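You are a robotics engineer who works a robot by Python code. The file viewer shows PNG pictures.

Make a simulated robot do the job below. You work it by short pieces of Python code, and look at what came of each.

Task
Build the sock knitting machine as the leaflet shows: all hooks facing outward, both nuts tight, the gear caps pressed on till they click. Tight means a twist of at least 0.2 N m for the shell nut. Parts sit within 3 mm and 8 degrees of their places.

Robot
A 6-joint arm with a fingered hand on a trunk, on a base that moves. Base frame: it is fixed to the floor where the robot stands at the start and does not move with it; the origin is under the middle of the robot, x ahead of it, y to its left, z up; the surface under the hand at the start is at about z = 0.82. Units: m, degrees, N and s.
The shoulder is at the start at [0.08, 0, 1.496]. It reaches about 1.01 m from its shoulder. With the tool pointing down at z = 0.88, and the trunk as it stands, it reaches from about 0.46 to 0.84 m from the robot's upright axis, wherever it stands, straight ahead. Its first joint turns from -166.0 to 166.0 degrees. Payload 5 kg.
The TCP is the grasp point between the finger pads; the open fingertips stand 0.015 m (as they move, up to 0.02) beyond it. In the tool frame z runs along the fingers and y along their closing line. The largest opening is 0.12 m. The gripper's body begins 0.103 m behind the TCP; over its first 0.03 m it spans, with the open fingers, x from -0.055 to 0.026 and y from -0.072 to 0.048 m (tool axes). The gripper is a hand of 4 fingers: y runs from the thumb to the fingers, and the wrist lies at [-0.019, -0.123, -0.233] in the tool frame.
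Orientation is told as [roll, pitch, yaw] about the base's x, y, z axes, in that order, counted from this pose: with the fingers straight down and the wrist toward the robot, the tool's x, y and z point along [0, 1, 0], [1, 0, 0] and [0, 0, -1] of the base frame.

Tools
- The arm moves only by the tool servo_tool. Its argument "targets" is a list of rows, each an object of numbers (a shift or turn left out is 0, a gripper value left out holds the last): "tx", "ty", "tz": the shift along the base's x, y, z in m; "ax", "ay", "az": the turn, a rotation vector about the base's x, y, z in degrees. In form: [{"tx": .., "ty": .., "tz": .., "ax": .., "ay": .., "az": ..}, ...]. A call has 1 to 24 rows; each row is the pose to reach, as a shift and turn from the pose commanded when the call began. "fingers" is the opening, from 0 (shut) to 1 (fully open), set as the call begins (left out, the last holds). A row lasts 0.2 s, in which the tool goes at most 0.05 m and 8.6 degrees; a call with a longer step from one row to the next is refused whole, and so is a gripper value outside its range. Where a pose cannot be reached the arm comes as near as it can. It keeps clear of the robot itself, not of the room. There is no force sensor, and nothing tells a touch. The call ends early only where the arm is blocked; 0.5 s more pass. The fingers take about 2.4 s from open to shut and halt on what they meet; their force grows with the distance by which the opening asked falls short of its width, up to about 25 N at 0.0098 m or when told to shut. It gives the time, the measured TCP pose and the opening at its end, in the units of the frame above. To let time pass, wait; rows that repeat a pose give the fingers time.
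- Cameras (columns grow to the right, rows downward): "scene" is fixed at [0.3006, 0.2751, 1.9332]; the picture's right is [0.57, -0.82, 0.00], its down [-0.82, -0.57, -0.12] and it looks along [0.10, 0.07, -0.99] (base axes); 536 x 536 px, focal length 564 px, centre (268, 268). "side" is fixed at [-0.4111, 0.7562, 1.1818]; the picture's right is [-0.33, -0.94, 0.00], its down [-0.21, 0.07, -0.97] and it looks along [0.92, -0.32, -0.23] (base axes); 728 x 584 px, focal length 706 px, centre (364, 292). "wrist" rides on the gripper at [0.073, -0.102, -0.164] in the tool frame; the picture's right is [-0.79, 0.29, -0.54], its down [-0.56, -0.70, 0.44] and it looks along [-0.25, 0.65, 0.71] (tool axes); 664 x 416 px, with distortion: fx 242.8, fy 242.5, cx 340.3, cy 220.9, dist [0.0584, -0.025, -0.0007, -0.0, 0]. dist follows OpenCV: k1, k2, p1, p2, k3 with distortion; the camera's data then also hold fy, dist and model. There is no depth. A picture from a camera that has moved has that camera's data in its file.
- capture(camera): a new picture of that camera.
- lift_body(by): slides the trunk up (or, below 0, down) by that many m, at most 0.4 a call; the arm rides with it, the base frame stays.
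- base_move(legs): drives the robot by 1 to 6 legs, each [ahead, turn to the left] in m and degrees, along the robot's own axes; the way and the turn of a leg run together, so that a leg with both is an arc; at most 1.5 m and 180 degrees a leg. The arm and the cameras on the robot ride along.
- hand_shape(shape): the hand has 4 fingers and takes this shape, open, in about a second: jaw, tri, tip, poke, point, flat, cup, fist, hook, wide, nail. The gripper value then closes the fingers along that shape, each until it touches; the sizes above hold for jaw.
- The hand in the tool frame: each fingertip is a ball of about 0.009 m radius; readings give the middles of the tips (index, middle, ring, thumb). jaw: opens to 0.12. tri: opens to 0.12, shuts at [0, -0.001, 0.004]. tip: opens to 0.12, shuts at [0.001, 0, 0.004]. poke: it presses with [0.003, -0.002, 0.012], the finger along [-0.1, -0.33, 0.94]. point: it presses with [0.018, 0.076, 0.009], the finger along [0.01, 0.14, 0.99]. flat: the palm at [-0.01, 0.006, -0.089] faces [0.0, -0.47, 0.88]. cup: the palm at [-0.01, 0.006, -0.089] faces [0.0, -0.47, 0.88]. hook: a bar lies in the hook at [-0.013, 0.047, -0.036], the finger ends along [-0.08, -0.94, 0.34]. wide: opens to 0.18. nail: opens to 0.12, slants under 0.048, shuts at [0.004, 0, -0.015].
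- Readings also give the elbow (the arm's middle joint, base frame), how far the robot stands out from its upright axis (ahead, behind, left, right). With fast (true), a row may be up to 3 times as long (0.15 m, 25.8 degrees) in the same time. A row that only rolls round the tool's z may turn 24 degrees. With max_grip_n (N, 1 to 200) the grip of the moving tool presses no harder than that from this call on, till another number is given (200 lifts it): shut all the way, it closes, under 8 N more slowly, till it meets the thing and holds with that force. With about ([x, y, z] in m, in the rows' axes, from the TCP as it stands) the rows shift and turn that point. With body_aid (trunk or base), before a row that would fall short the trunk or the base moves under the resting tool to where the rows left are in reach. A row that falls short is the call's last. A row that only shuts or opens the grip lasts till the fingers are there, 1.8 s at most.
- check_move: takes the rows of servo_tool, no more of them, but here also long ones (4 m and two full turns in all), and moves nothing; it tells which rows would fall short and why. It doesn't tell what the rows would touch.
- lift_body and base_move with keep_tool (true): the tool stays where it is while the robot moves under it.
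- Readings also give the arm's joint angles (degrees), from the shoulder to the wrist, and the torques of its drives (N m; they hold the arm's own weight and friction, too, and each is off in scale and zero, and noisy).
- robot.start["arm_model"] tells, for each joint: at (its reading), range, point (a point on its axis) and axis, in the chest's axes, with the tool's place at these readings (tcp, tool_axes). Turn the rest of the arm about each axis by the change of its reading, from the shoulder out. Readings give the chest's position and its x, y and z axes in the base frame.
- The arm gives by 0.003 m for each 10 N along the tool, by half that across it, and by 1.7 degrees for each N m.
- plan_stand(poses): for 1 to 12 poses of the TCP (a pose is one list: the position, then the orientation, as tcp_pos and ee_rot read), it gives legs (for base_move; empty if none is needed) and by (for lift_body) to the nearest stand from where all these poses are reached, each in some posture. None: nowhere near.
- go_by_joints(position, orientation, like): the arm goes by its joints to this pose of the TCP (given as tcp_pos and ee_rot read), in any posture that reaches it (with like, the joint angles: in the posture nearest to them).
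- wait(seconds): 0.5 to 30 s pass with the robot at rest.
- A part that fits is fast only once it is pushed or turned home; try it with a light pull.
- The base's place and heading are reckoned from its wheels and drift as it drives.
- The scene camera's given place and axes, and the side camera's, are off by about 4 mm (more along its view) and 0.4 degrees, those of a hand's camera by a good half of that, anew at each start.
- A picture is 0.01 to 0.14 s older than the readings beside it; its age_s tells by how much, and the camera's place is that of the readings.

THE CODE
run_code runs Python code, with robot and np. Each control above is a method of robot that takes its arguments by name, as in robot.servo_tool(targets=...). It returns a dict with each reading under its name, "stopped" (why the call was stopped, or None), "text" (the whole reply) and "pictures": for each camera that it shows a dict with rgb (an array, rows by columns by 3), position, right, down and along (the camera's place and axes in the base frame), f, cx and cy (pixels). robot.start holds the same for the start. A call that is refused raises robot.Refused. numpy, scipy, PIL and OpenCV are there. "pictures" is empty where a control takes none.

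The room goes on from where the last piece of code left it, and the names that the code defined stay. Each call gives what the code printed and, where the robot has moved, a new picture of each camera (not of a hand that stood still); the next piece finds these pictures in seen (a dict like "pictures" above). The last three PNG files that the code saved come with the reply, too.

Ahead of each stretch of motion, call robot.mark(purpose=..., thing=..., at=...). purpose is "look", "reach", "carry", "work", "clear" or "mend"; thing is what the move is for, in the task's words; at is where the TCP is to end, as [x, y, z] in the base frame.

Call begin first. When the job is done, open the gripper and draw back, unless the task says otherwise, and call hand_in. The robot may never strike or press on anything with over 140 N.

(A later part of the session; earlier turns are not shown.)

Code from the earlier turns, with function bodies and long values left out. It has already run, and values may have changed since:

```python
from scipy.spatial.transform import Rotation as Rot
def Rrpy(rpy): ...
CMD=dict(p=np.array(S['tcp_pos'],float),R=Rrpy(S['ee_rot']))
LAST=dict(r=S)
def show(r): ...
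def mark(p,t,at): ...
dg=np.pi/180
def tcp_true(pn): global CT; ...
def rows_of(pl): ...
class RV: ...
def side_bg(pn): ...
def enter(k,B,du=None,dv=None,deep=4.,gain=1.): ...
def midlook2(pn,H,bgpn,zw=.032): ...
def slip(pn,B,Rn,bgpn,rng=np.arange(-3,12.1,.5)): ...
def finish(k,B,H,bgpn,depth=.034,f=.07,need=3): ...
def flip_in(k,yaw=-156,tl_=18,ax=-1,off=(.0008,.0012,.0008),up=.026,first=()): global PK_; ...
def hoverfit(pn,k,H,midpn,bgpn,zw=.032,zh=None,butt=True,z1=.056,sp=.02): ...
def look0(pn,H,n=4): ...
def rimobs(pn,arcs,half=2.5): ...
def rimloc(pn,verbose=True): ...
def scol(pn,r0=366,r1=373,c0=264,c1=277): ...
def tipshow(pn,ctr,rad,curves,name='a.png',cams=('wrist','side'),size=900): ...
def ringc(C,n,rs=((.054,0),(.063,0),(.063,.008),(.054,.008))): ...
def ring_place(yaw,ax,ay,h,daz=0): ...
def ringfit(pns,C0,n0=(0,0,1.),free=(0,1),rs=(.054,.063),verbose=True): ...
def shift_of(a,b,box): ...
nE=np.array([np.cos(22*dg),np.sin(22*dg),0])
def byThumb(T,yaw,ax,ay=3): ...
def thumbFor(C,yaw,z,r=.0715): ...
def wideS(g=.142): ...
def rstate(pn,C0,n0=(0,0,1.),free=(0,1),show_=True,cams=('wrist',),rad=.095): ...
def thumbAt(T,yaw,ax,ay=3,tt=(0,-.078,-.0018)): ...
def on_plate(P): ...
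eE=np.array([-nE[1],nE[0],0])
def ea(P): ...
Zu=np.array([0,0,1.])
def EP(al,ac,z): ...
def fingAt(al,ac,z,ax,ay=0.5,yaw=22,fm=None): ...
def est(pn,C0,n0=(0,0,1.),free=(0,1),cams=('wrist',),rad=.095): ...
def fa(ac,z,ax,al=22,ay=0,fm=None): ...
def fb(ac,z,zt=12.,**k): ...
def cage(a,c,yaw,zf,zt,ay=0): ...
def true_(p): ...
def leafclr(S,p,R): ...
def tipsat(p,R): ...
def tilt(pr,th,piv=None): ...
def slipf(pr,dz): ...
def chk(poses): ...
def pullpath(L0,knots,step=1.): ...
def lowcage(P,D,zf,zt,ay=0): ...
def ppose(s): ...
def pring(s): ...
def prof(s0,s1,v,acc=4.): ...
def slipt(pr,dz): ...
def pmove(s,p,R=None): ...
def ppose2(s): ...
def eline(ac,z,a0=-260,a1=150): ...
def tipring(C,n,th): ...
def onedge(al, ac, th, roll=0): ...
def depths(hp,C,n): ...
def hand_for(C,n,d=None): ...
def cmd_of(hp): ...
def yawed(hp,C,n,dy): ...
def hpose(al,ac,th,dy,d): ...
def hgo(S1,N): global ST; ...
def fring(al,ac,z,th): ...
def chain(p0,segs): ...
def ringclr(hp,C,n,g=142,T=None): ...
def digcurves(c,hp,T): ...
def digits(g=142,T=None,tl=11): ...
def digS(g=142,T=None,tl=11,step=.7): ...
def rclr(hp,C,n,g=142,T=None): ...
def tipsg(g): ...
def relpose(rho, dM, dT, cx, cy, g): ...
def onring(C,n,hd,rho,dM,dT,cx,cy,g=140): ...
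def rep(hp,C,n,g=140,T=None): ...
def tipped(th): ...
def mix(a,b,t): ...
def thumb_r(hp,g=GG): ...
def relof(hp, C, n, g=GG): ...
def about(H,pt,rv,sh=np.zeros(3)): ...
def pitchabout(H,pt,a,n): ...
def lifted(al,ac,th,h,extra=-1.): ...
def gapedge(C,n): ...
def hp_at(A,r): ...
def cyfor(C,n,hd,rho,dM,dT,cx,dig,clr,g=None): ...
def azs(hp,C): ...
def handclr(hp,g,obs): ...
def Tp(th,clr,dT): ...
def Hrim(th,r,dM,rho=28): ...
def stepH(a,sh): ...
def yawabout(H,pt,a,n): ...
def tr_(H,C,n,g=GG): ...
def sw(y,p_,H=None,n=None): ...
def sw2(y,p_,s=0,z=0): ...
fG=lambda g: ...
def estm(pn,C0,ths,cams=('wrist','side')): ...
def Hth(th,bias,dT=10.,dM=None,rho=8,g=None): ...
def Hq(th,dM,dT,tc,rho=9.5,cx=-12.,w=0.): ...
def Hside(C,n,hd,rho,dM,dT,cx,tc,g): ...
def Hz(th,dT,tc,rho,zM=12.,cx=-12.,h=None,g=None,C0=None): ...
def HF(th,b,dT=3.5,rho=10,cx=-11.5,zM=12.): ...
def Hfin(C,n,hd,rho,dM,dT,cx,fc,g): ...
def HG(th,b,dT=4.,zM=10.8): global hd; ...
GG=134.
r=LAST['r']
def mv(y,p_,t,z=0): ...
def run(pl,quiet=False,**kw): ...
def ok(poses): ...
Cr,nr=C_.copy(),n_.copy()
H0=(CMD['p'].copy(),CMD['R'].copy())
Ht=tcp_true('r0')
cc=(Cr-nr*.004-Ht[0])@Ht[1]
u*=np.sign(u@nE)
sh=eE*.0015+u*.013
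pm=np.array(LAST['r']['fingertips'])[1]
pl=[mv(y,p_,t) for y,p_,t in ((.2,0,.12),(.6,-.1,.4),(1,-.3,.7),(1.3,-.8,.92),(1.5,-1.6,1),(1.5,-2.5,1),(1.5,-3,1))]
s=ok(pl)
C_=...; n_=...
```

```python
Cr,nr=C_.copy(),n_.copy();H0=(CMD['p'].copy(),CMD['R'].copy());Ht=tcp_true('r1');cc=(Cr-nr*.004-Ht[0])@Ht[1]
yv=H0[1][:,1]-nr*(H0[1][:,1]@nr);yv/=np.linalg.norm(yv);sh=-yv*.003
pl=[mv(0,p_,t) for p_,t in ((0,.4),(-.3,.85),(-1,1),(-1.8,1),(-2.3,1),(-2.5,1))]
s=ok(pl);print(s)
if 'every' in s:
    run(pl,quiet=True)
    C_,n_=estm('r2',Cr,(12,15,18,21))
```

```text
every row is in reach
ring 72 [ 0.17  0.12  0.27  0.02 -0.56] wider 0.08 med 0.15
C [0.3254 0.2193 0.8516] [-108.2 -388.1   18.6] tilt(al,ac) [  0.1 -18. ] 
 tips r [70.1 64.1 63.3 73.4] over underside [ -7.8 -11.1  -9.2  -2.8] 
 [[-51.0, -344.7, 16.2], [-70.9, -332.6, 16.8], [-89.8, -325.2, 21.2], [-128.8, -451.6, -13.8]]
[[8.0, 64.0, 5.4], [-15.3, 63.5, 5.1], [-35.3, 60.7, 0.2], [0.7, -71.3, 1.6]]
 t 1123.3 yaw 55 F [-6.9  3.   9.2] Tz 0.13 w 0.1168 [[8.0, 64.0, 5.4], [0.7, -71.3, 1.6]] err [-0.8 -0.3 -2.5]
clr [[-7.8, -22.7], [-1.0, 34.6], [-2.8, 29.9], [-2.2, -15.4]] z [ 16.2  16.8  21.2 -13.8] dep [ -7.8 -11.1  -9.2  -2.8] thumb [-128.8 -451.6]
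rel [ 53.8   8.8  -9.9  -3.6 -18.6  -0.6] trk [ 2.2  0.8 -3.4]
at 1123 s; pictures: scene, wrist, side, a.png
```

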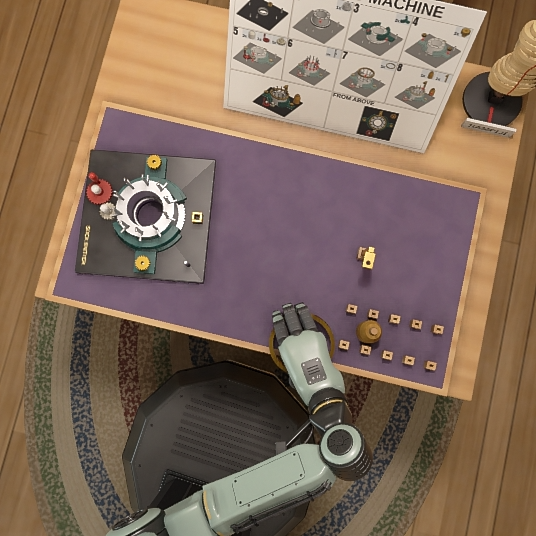

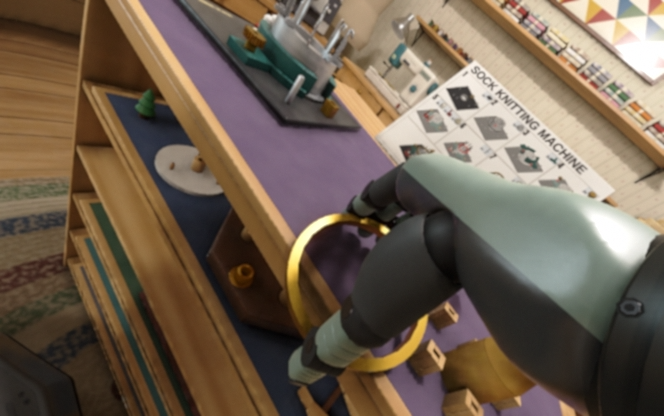

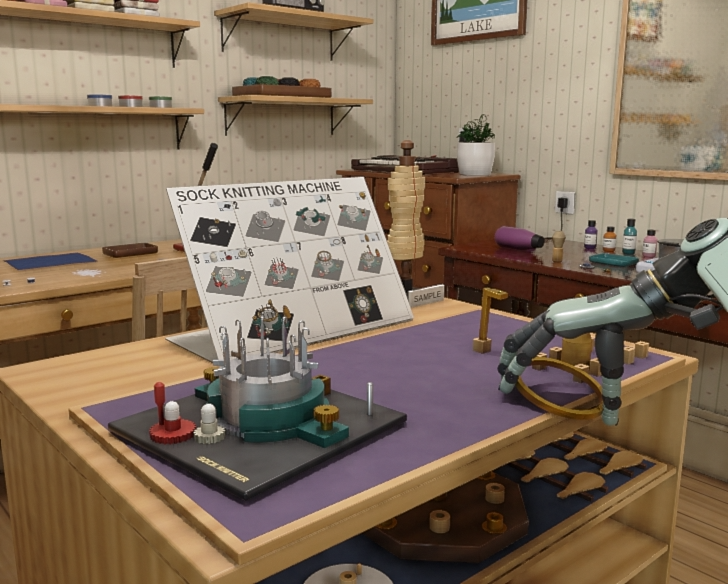

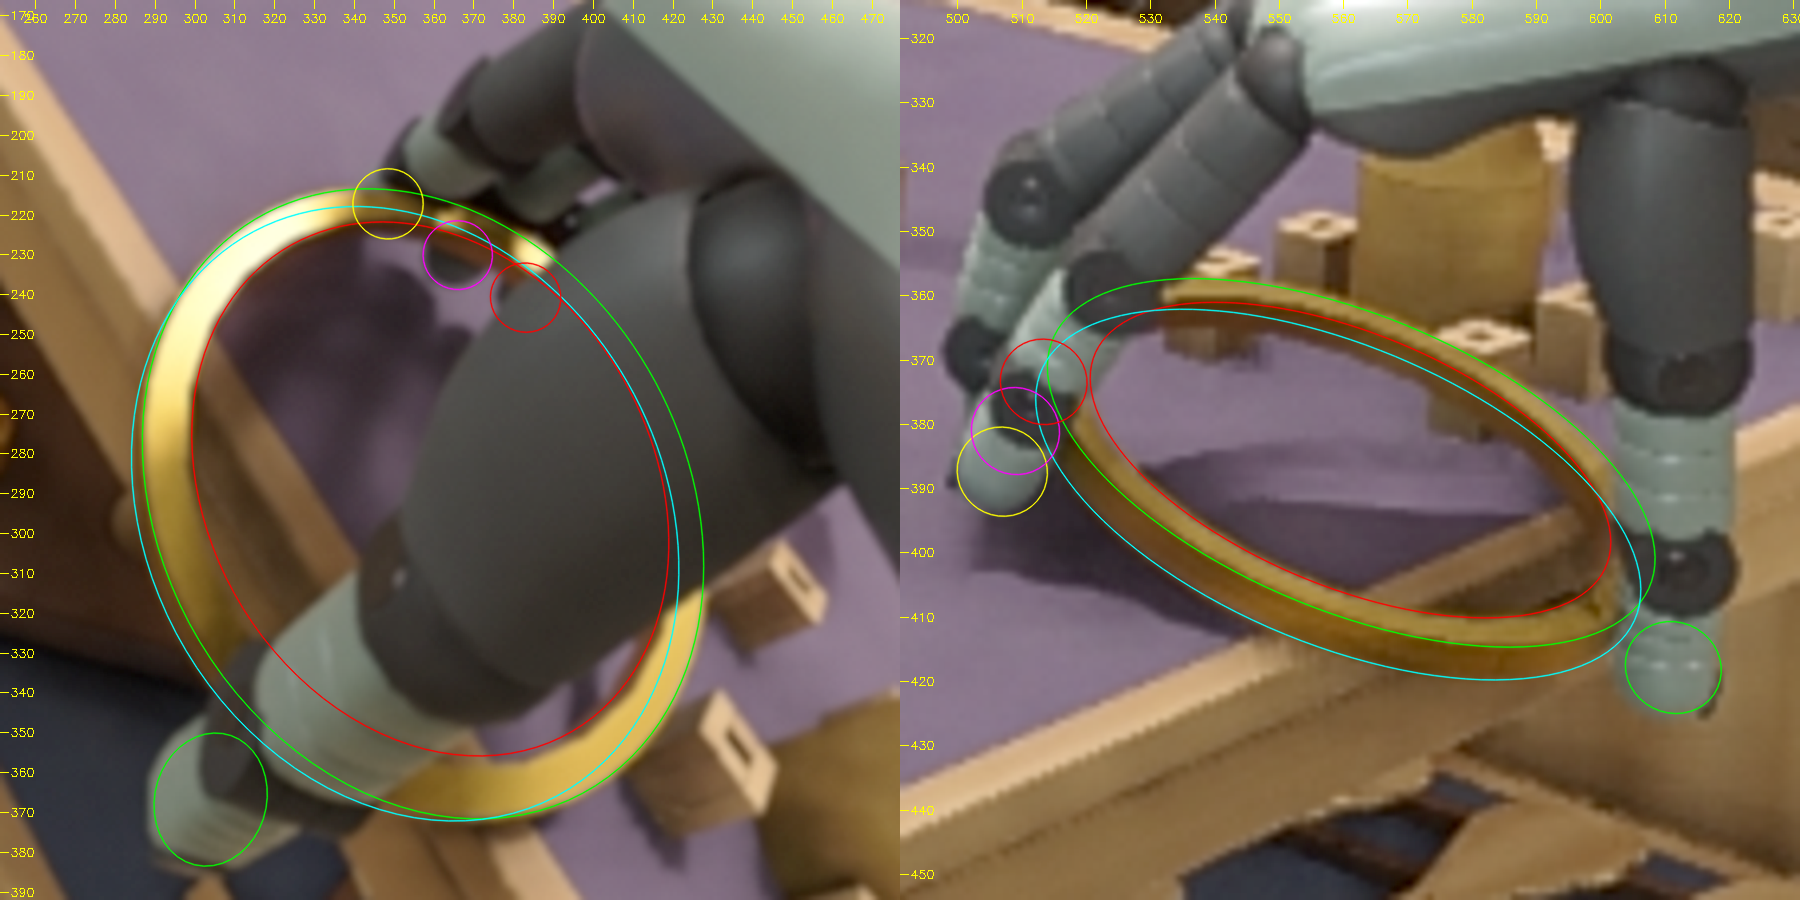

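```python
Cr,nr=C_.copy(),n_.copy();H0=(CMD['p'].copy(),CMD['R'].copy());Ht=tcp_true('r2');cc=(Cr-nr*.004-Ht[0])@Ht[1]
yv=H0[1][:,1]-nr*(H0[1][:,1]@nr);yv/=np.linalg.norm(yv);sh=-yv*.0012
pl=[mv(0,p_,t) for p_,t in ((-.3,.3),(-1.1,.7),(-2.1,1),(-3.1,1),(-3.9,1),(-4.2,1))]
s=ok(pl);print(s)
if 'every' in s:
    run(pl,quiet=True)
    C_,n_=estm('r3',Cr,(12,15,18,21))
```

```text
every row is in reach
ring 72 [ 0.22  0.08  0.3   0.17 -0.9 ] wider 0.08 med 0.13
C [0.3271 0.218  0.8517] [-110.  -387.    18.7] tilt(al,ac) [  0.1 -19.8] 
 tips r [71.6 63.7 64.  73.3] over underside [ -5.1 -11.2  -8.8  -9.1] 
 [[-51.0, -344.4, 20.3], [-72.8, -331.9, 18.5], [-91.4, -323.7, 24.0], [-131.1, -447.0, -21.4]]
[[9.7, 65.7, 3.2], [-15.3, 63.5, 5.1], [-35.5, 62.0, -0.7], [-0.3, -70.7, 1.9]]
 t 1124.6 yaw 56 F [-6.7  1.2 12.2] Tz -0.09 w 0.1167 [[9.7, 65.7, 3.2], [-0.3, -70.7, 1.9]] err [ 0.8  0.7 -4.9]
clr [[-5.9, -32.9], [-1.7, 31.5], [-2.6, 29.2], [-3.1, -10.9]] z [ 20.3  18.5  24.  -21.4] dep [ -5.1 -11.2  -8.8  -9.1] thumb [-131.1 -447. ]
rel [ 53.6   9.5  -9.8  -9.3 -18.8   0.2] trk [ 0.3  2.3 -5. ]
at 1125 s; pictures: scene, wrist, side, a.png
```

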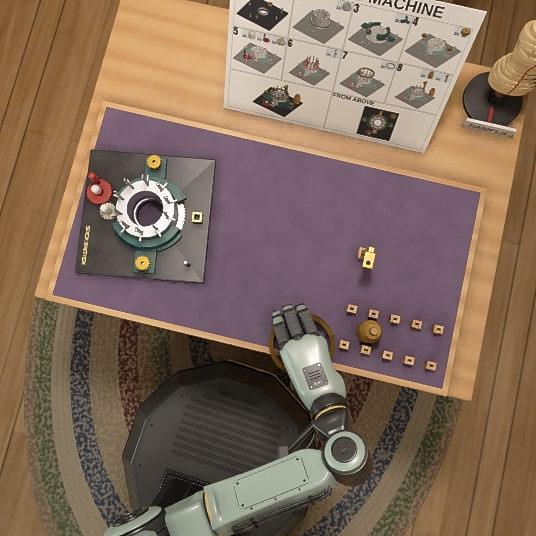

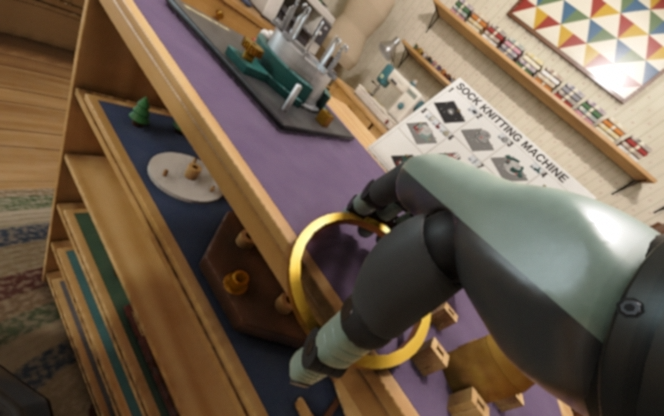

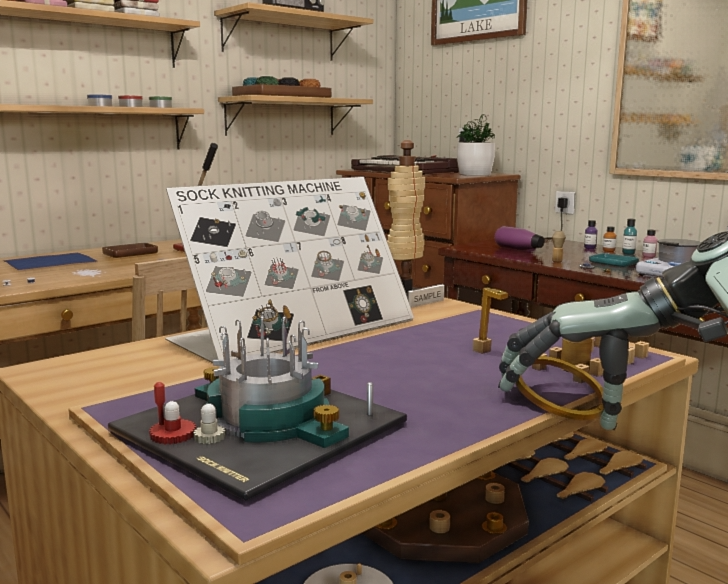

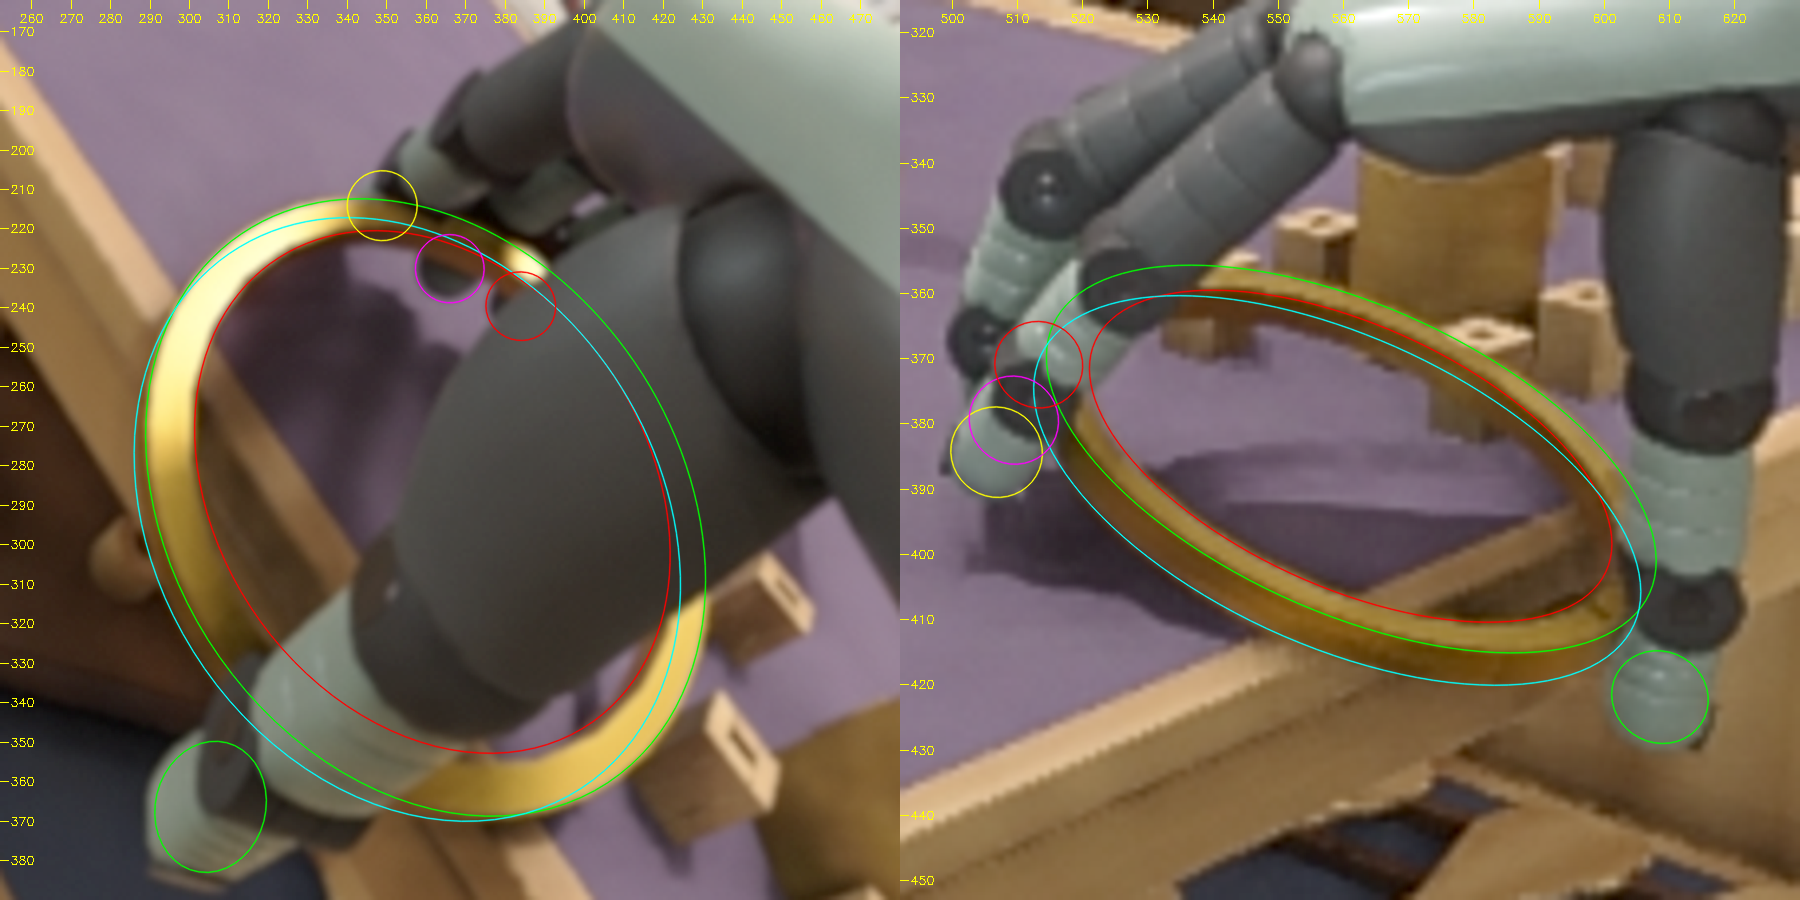

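```python
Cr,nr=C_.copy(),n_.copy();H0=(CMD['p'].copy(),CMD['R'].copy());Ht=tcp_true('r3');cc=(Cr-nr*.004-Ht[0])@Ht[1]
yv=H0[1][:,1]-nr*(H0[1][:,1]@nr);yv/=np.linalg.norm(yv);sh=-yv*.001
pl=[mv(0,p_,t) for p_,t in ((-.3,.4),(-1.,.9),(-1.8,1),(-2.3,1),(-2.4,1))]
s=ok(pl);print(s)
if 'every' in s:
    run(pl,quiet=True)
    C_,n_=estm('r4',Cr,(15,18,21))
```

```text
every row is in reach
ring 70 [-0.01 -0.07 -0.11  0.06  0.02] wider 0.01 med 0.15
C [0.3257 0.2178 0.8529] [-109.6 -388.4   19.9] tilt(al,ac) [ -0.3 -21.8] 
 tips r [69.6 62.  63.4 76.3] over underside [ -5.6 -11.4 -10.3  -9.5] 
 [[-51.6, -347.8, 22.3], [-71.4, -335.9, 20.7], [-90.4, -325.6, 26.0], [-130.5, -449.6, -24.4]]
[[9.7, 65.7, 3.2], [-13.3, 63.8, 4.9], [-35.0, 63.5, -0.1], [2.4, -71.1, 1.9]]
 t 1125.7 yaw 57 F [-5.6 -1.4 20. ] Tz -0.29 w 0.115 [[9.7, 65.7, 3.2], [2.4, -71.1, 1.9]] err [ 0.2 -0.8 -8.9]
clr [[-8.1, -36.1], [-3.1, 28.6], [-2.4, 31.6], [-0.4, -20.8]] z [ 22.3  20.7  26.  -24.4] dep [ -5.6 -11.4 -10.3  -9.5] thumb [-130.5 -449.6]
rel [ 54.2  10.2 -10.6 -10.2 -18.6   2.3] trk [ 1.1  1.6 -8.1]
at 1126 s; pictures: scene, wrist, side, a.png
```

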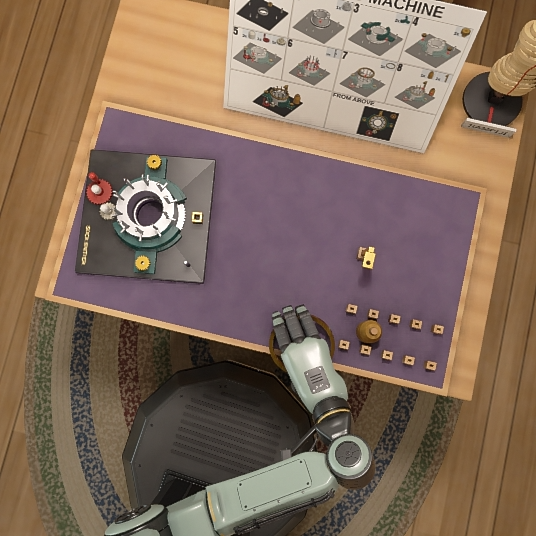

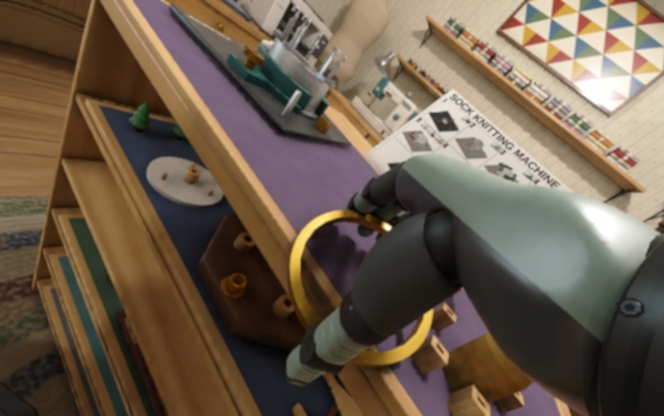

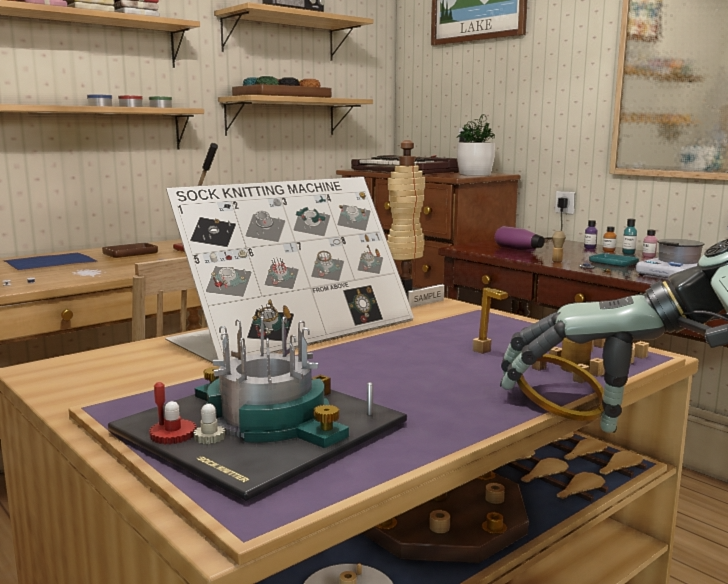

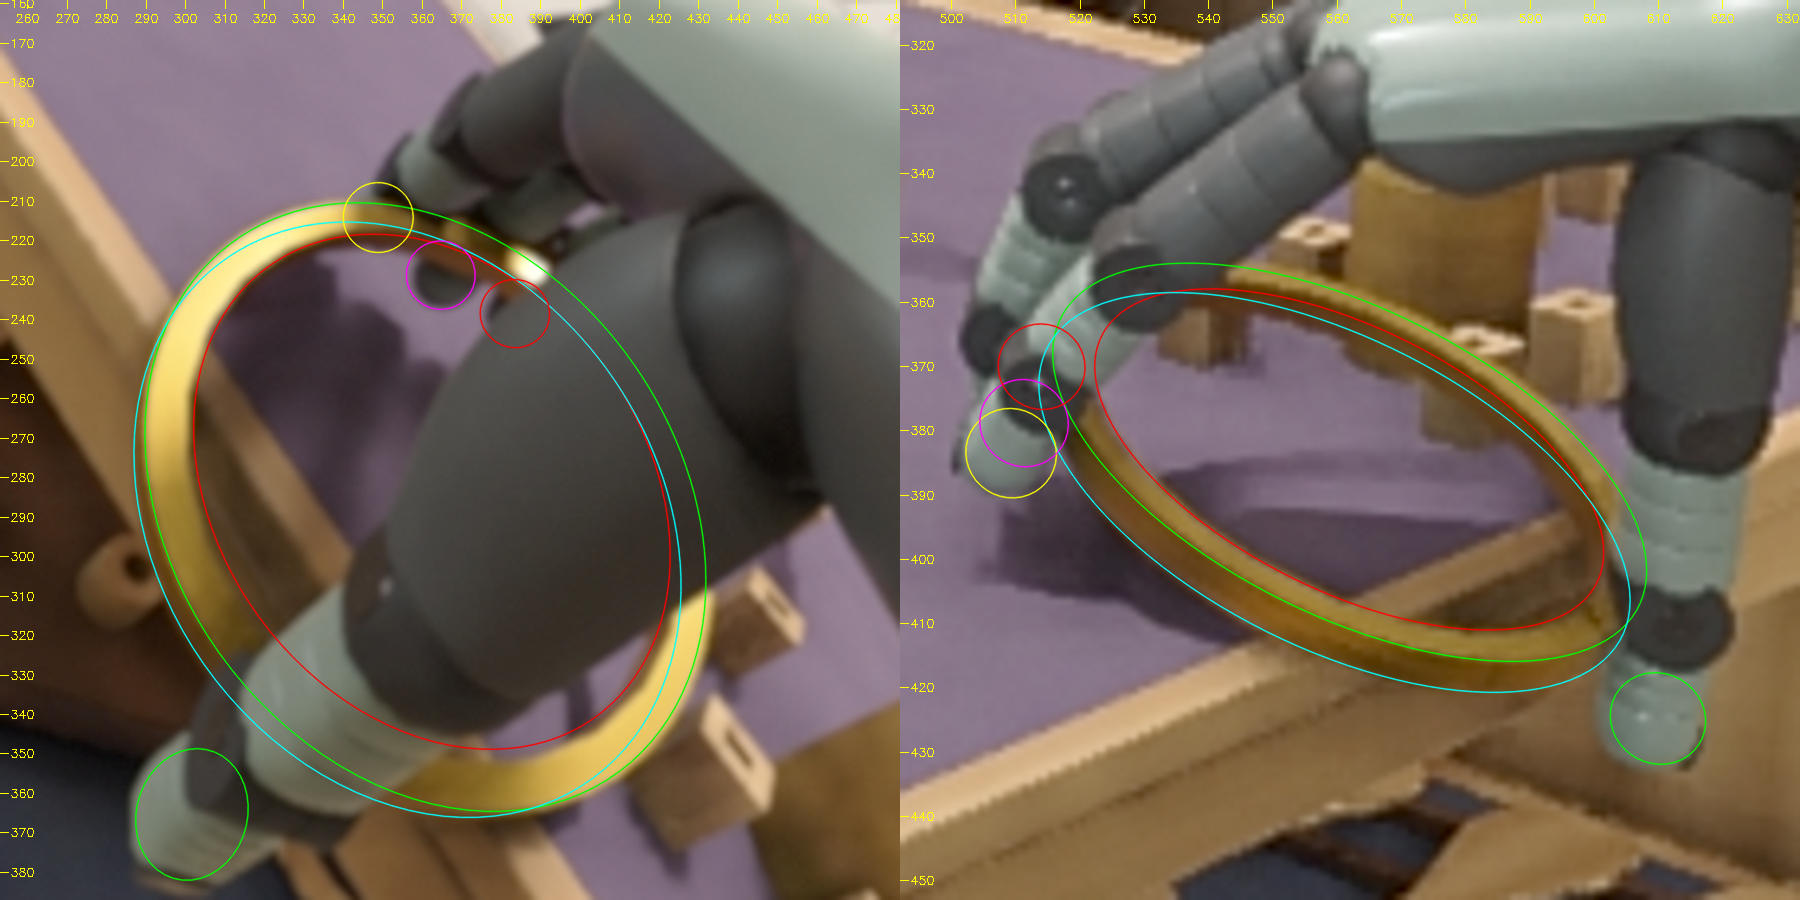

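```python
Cr,nr=C_.copy(),n_.copy();r=LAST['r'];Rm=Rrpy(r['ee_rot']);Hm=(np.array(r['tcp_pos'])-Rm@np.array([-.4,-1.2,.4])*1e-3,Rm);H0=(CMD['p'].copy(),CMD['R'].copy())
print(np.round((Hm[0]-H0[0])*1e3,1),np.round(np.degrees(Rot.from_matrix(Hm[1]@H0[1].T).as_rotvec()),1))
pl=[mix(H0,Hm,t) for t in (.3,.65,.9,1)]+[(Hm[0]+Zu*z*1e-3,Hm[1]) for z in (1.5,3.5,5.3,6)]
s=ok(pl);print(s)
if 'every' in s:
    mark('mend','brass ring',pl[-1][0])
    run(pl,quiet=True,fingers=.5,max_grip_n=16)
    def estf(pn,C0,n0):
        C,n=est(pn,C0,n0,free=(0,1,2,3,4),cams=('wrist','side'));Ht=tcp_true(pn);rep(Ht,C,n,GG,LAST['r']['fingertips'])
        print('rel',np.round(relof(Ht,C,n,GG),1),'C in tool',np.round((C-Ht[0])@Ht[1]*1e3,1),'n',np.round(n@Ht[1]/dg,1),'gap to table',gapedge(C,n));return C,n
    C_,n_=estf('r5',Cr+Zu*.005,nr)
```

```text
[-2.3 -2.   8.8] [-0.8  0.2 -0.1]
every row is in reach
ring 72 [ 4.89 -2.37 -0.14  0.49 -3.72] wider -0.38 med 0.12
C [0.3306 0.2154 0.8578] [-113.7 -384.8   24.8] tilt(al,ac) [  0.5 -25.1] 
 tips r [66.3 59.8 60.9 74.8] over underside [ -4.7 -11.4 -10.6  -3.3] 
 [[-56.6, -348.8, 27.5], [-75.9, -334.5, 27.2], [-94.0, -324.8, 33.1], [-132.0, -445.1, -17.1]]
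[[9.3, 62.3, 3.9], [-14.6, 63.0, 5.3], [-35.3, 63.0, -0.3], [1.8, -67.6, 2.7]]
 t 1127.5 yaw 57 F [ 0.5  1.2 -2. ] Tz -0.29 w 0.1081 [[9.3, 62.3, 3.9], [1.8, -67.6, 2.7]] err [-1.8  0.8  0.5]
clr [[-8.7, -0.0], [-4.4, 36.4], [-3.9, 33.4], [-1.3, -17.8]] z [ 27.5  27.2  33.1 -17.1] dep [ -4.7 -11.4 -10.6  -3.3] thumb [-132.  -445.1]
rel [ 53.9  12.9 -10.1  -3.4 -20.7   3.5] C in tool [-17.9   3.4 -14.5] n [ 12.8  -0.8 -55.8] gap to table -0.6
at 1128 s; pictures: scene, wrist, side, a.png
```

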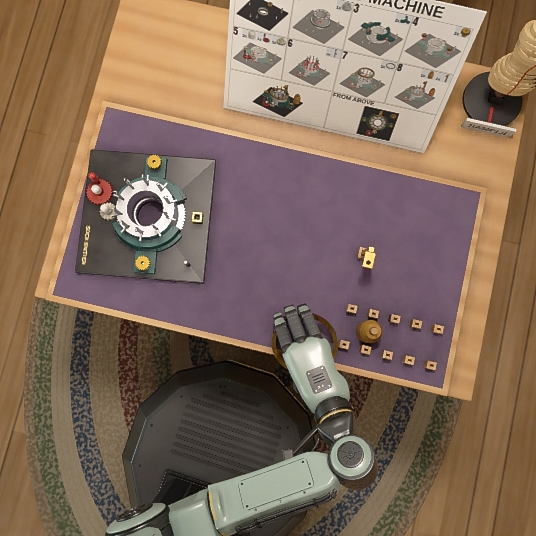

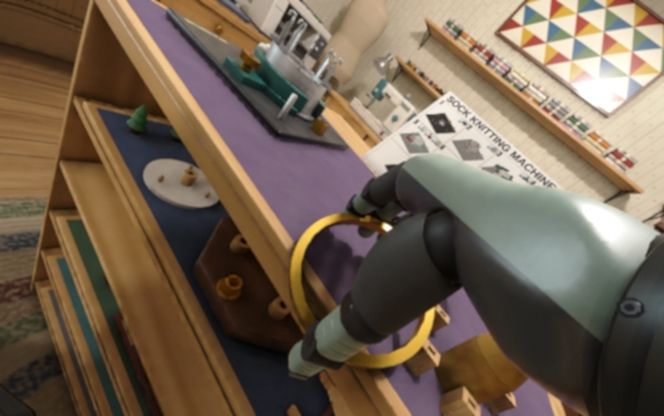

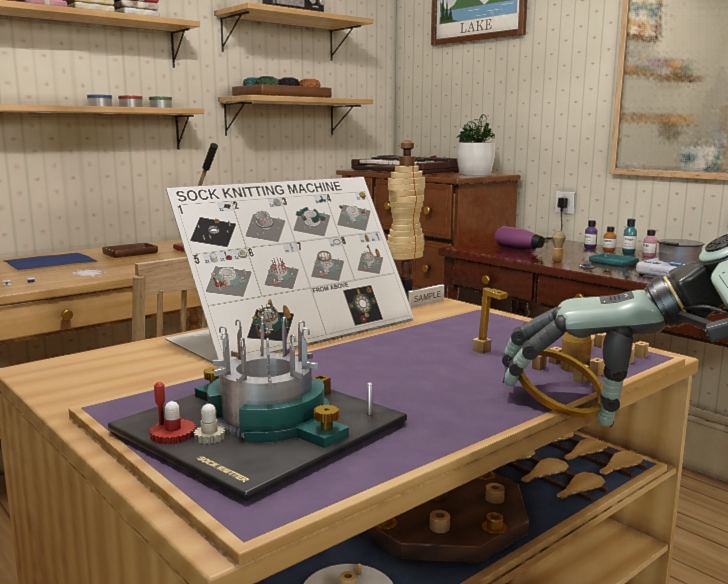

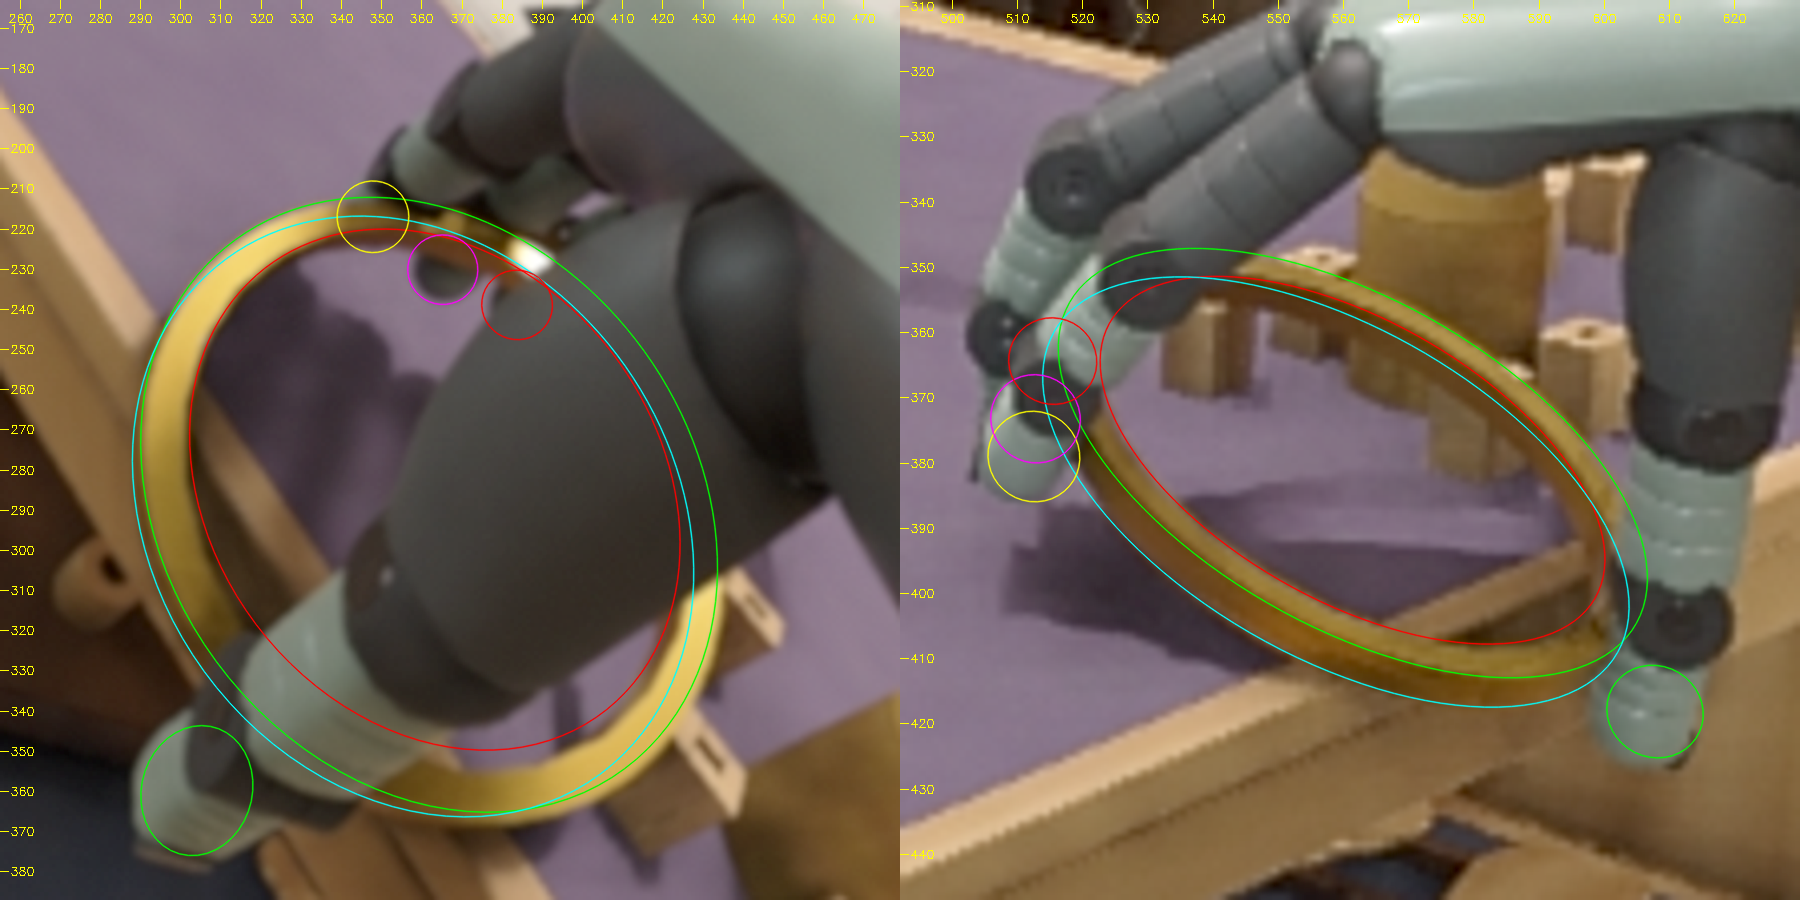

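```python
Cr,nr=C_.copy(),n_.copy();H0=(CMD['p'].copy(),CMD['R'].copy())
run([(H0[0]+Zu*z*1e-3,H0[1]) for z in (1,2.8,4.4,5)],quiet=True)
C_,n_=estf('r6',Cr+Zu*.004,nr)
```

```text
ring 79 [-1.43  0.6   0.88  0.32 -1.34] wider -0.18 med 0.13
C [0.3291 0.216  0.8626] [-112.6 -385.9   29.6] tilt(al,ac) [  0.7 -26.3] 
 tips r [68.2 61.8 62.5 72.6] over underside [ -6.  -11.7 -11.2  -1.1] 
 [[-54.3, -347.9, 32.7], [-72.9, -334.8, 33.3], [-91.0, -325.0, 39.3], [-128.2, -444.8, -10.9]]
[[8.1, 62.5, 5.0], [-14.6, 63.0, 5.3], [-35.3, 63.0, -0.3], [2.3, -66.7, 2.6]]
 t 1128.6 yaw 57 F [ 0.4  1.6 -1.7] Tz -0.35 w 0.1082 [[8.1, 62.5, 5.0], [2.3, -66.7, 2.6]] err [-2.8  0.6  0.1]
clr [[-8.7, -0.0], [-2.6, 34.3], [-2.1, 36.5], [-3.1, -18.1]] z [ 32.7  33.3  39.3 -10.9] dep [ -6.  -11.7 -11.2  -1.1] thumb [-128.2 -444.8]
rel [ 54.   13.7 -10.5  -1.4 -21.7   1.6] C in tool [-18.9   1.3 -14.1] n [ 13.6  -1.7 -55.6] gap to table 3.3
at 1129 s; pictures: scene, wrist, side, a.png
```

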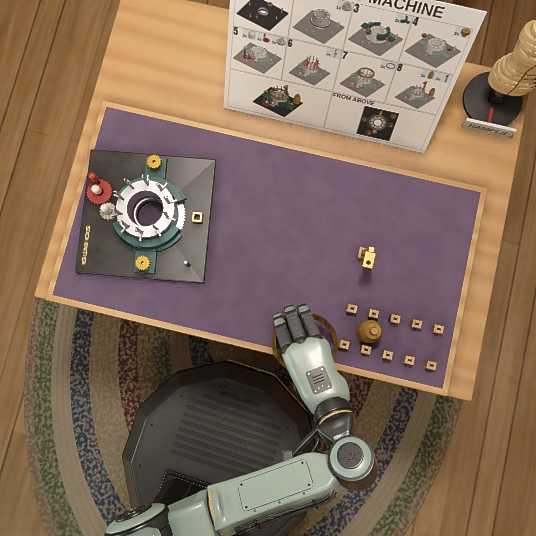

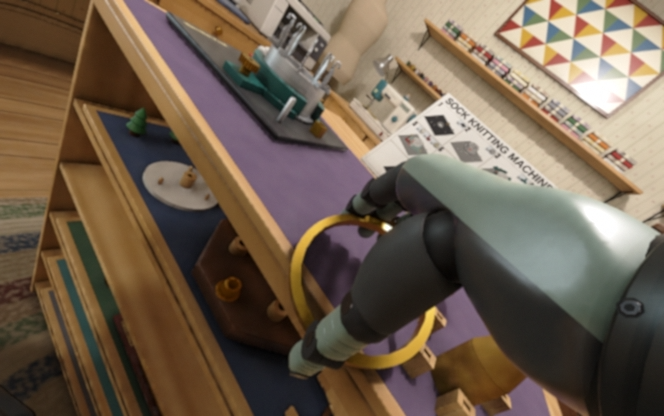

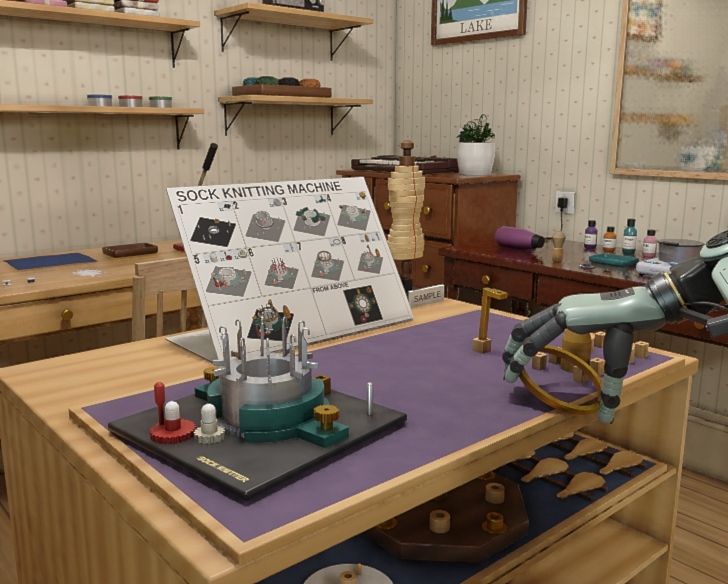

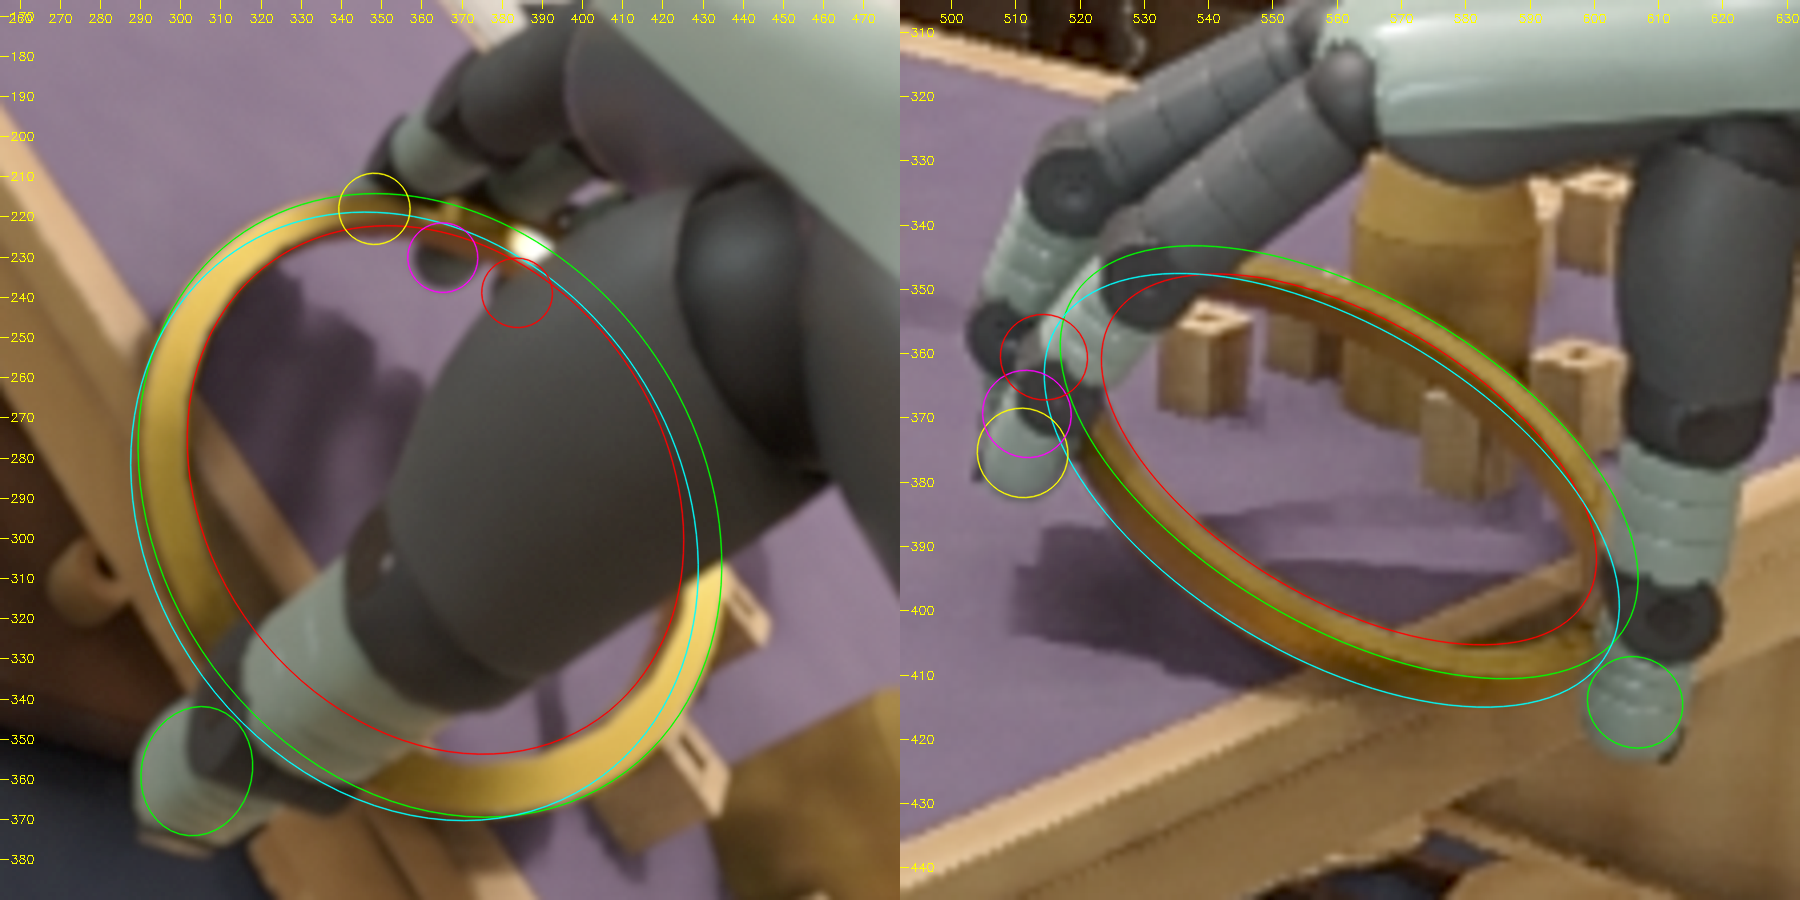

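```python
Cr,nr=C_.copy(),n_.copy()
LAST['r']=robot.wait(seconds=2)
C_,n_=estf('r7',Cr,nr)
```

```text
ring 82 [ 1.06 -0.51 -1.52  0.95 -1.76] wider -0.16 med 0.1
C [0.3302 0.2155 0.8611] [-113.4 -385.1   28.1] tilt(al,ac) [  0.5 -28.1] 
 tips r [67.7 60.2 62.  72.7] over underside [ -5.8 -11.4 -11.4   3.4] 
 [[-54.8, -348.9, 32.0], [-74.2, -335.8, 33.2], [-91.1, -325.1, 39.3], [-128.2, -445.0, -10.7]]
[[8.3, 61.4, 5.3], [-15.2, 61.6, 5.0], [-35.3, 63.0, -0.3], [2.3, -66.7, 2.6]]
 t 1130.6 yaw 57 F [ 0.3  0.3 -1.9] Tz -0.32 w 0.1092 [[8.3, 61.4, 5.3], [2.3, -66.7, 2.6]] err [-2.8  0.5 -0. ]
clr [[-8.7, -0.0], [-3.7, 34.9], [-2.0, 34.8], [-1.9, -18.6]] z [ 32.   33.2  39.3 -10.7] dep [ -5.8 -11.4 -11.4   3.4] thumb [-128.2 -445. ]
rel [ 54.   14.6 -10.5   3.1 -22.6   1.4] C in tool [-20.1   1.  -12.4] n [ 14.5  -3.6 -55.3] gap to table -0.5
at 1131 s; pictures: scene, wrist, side, a.png
```

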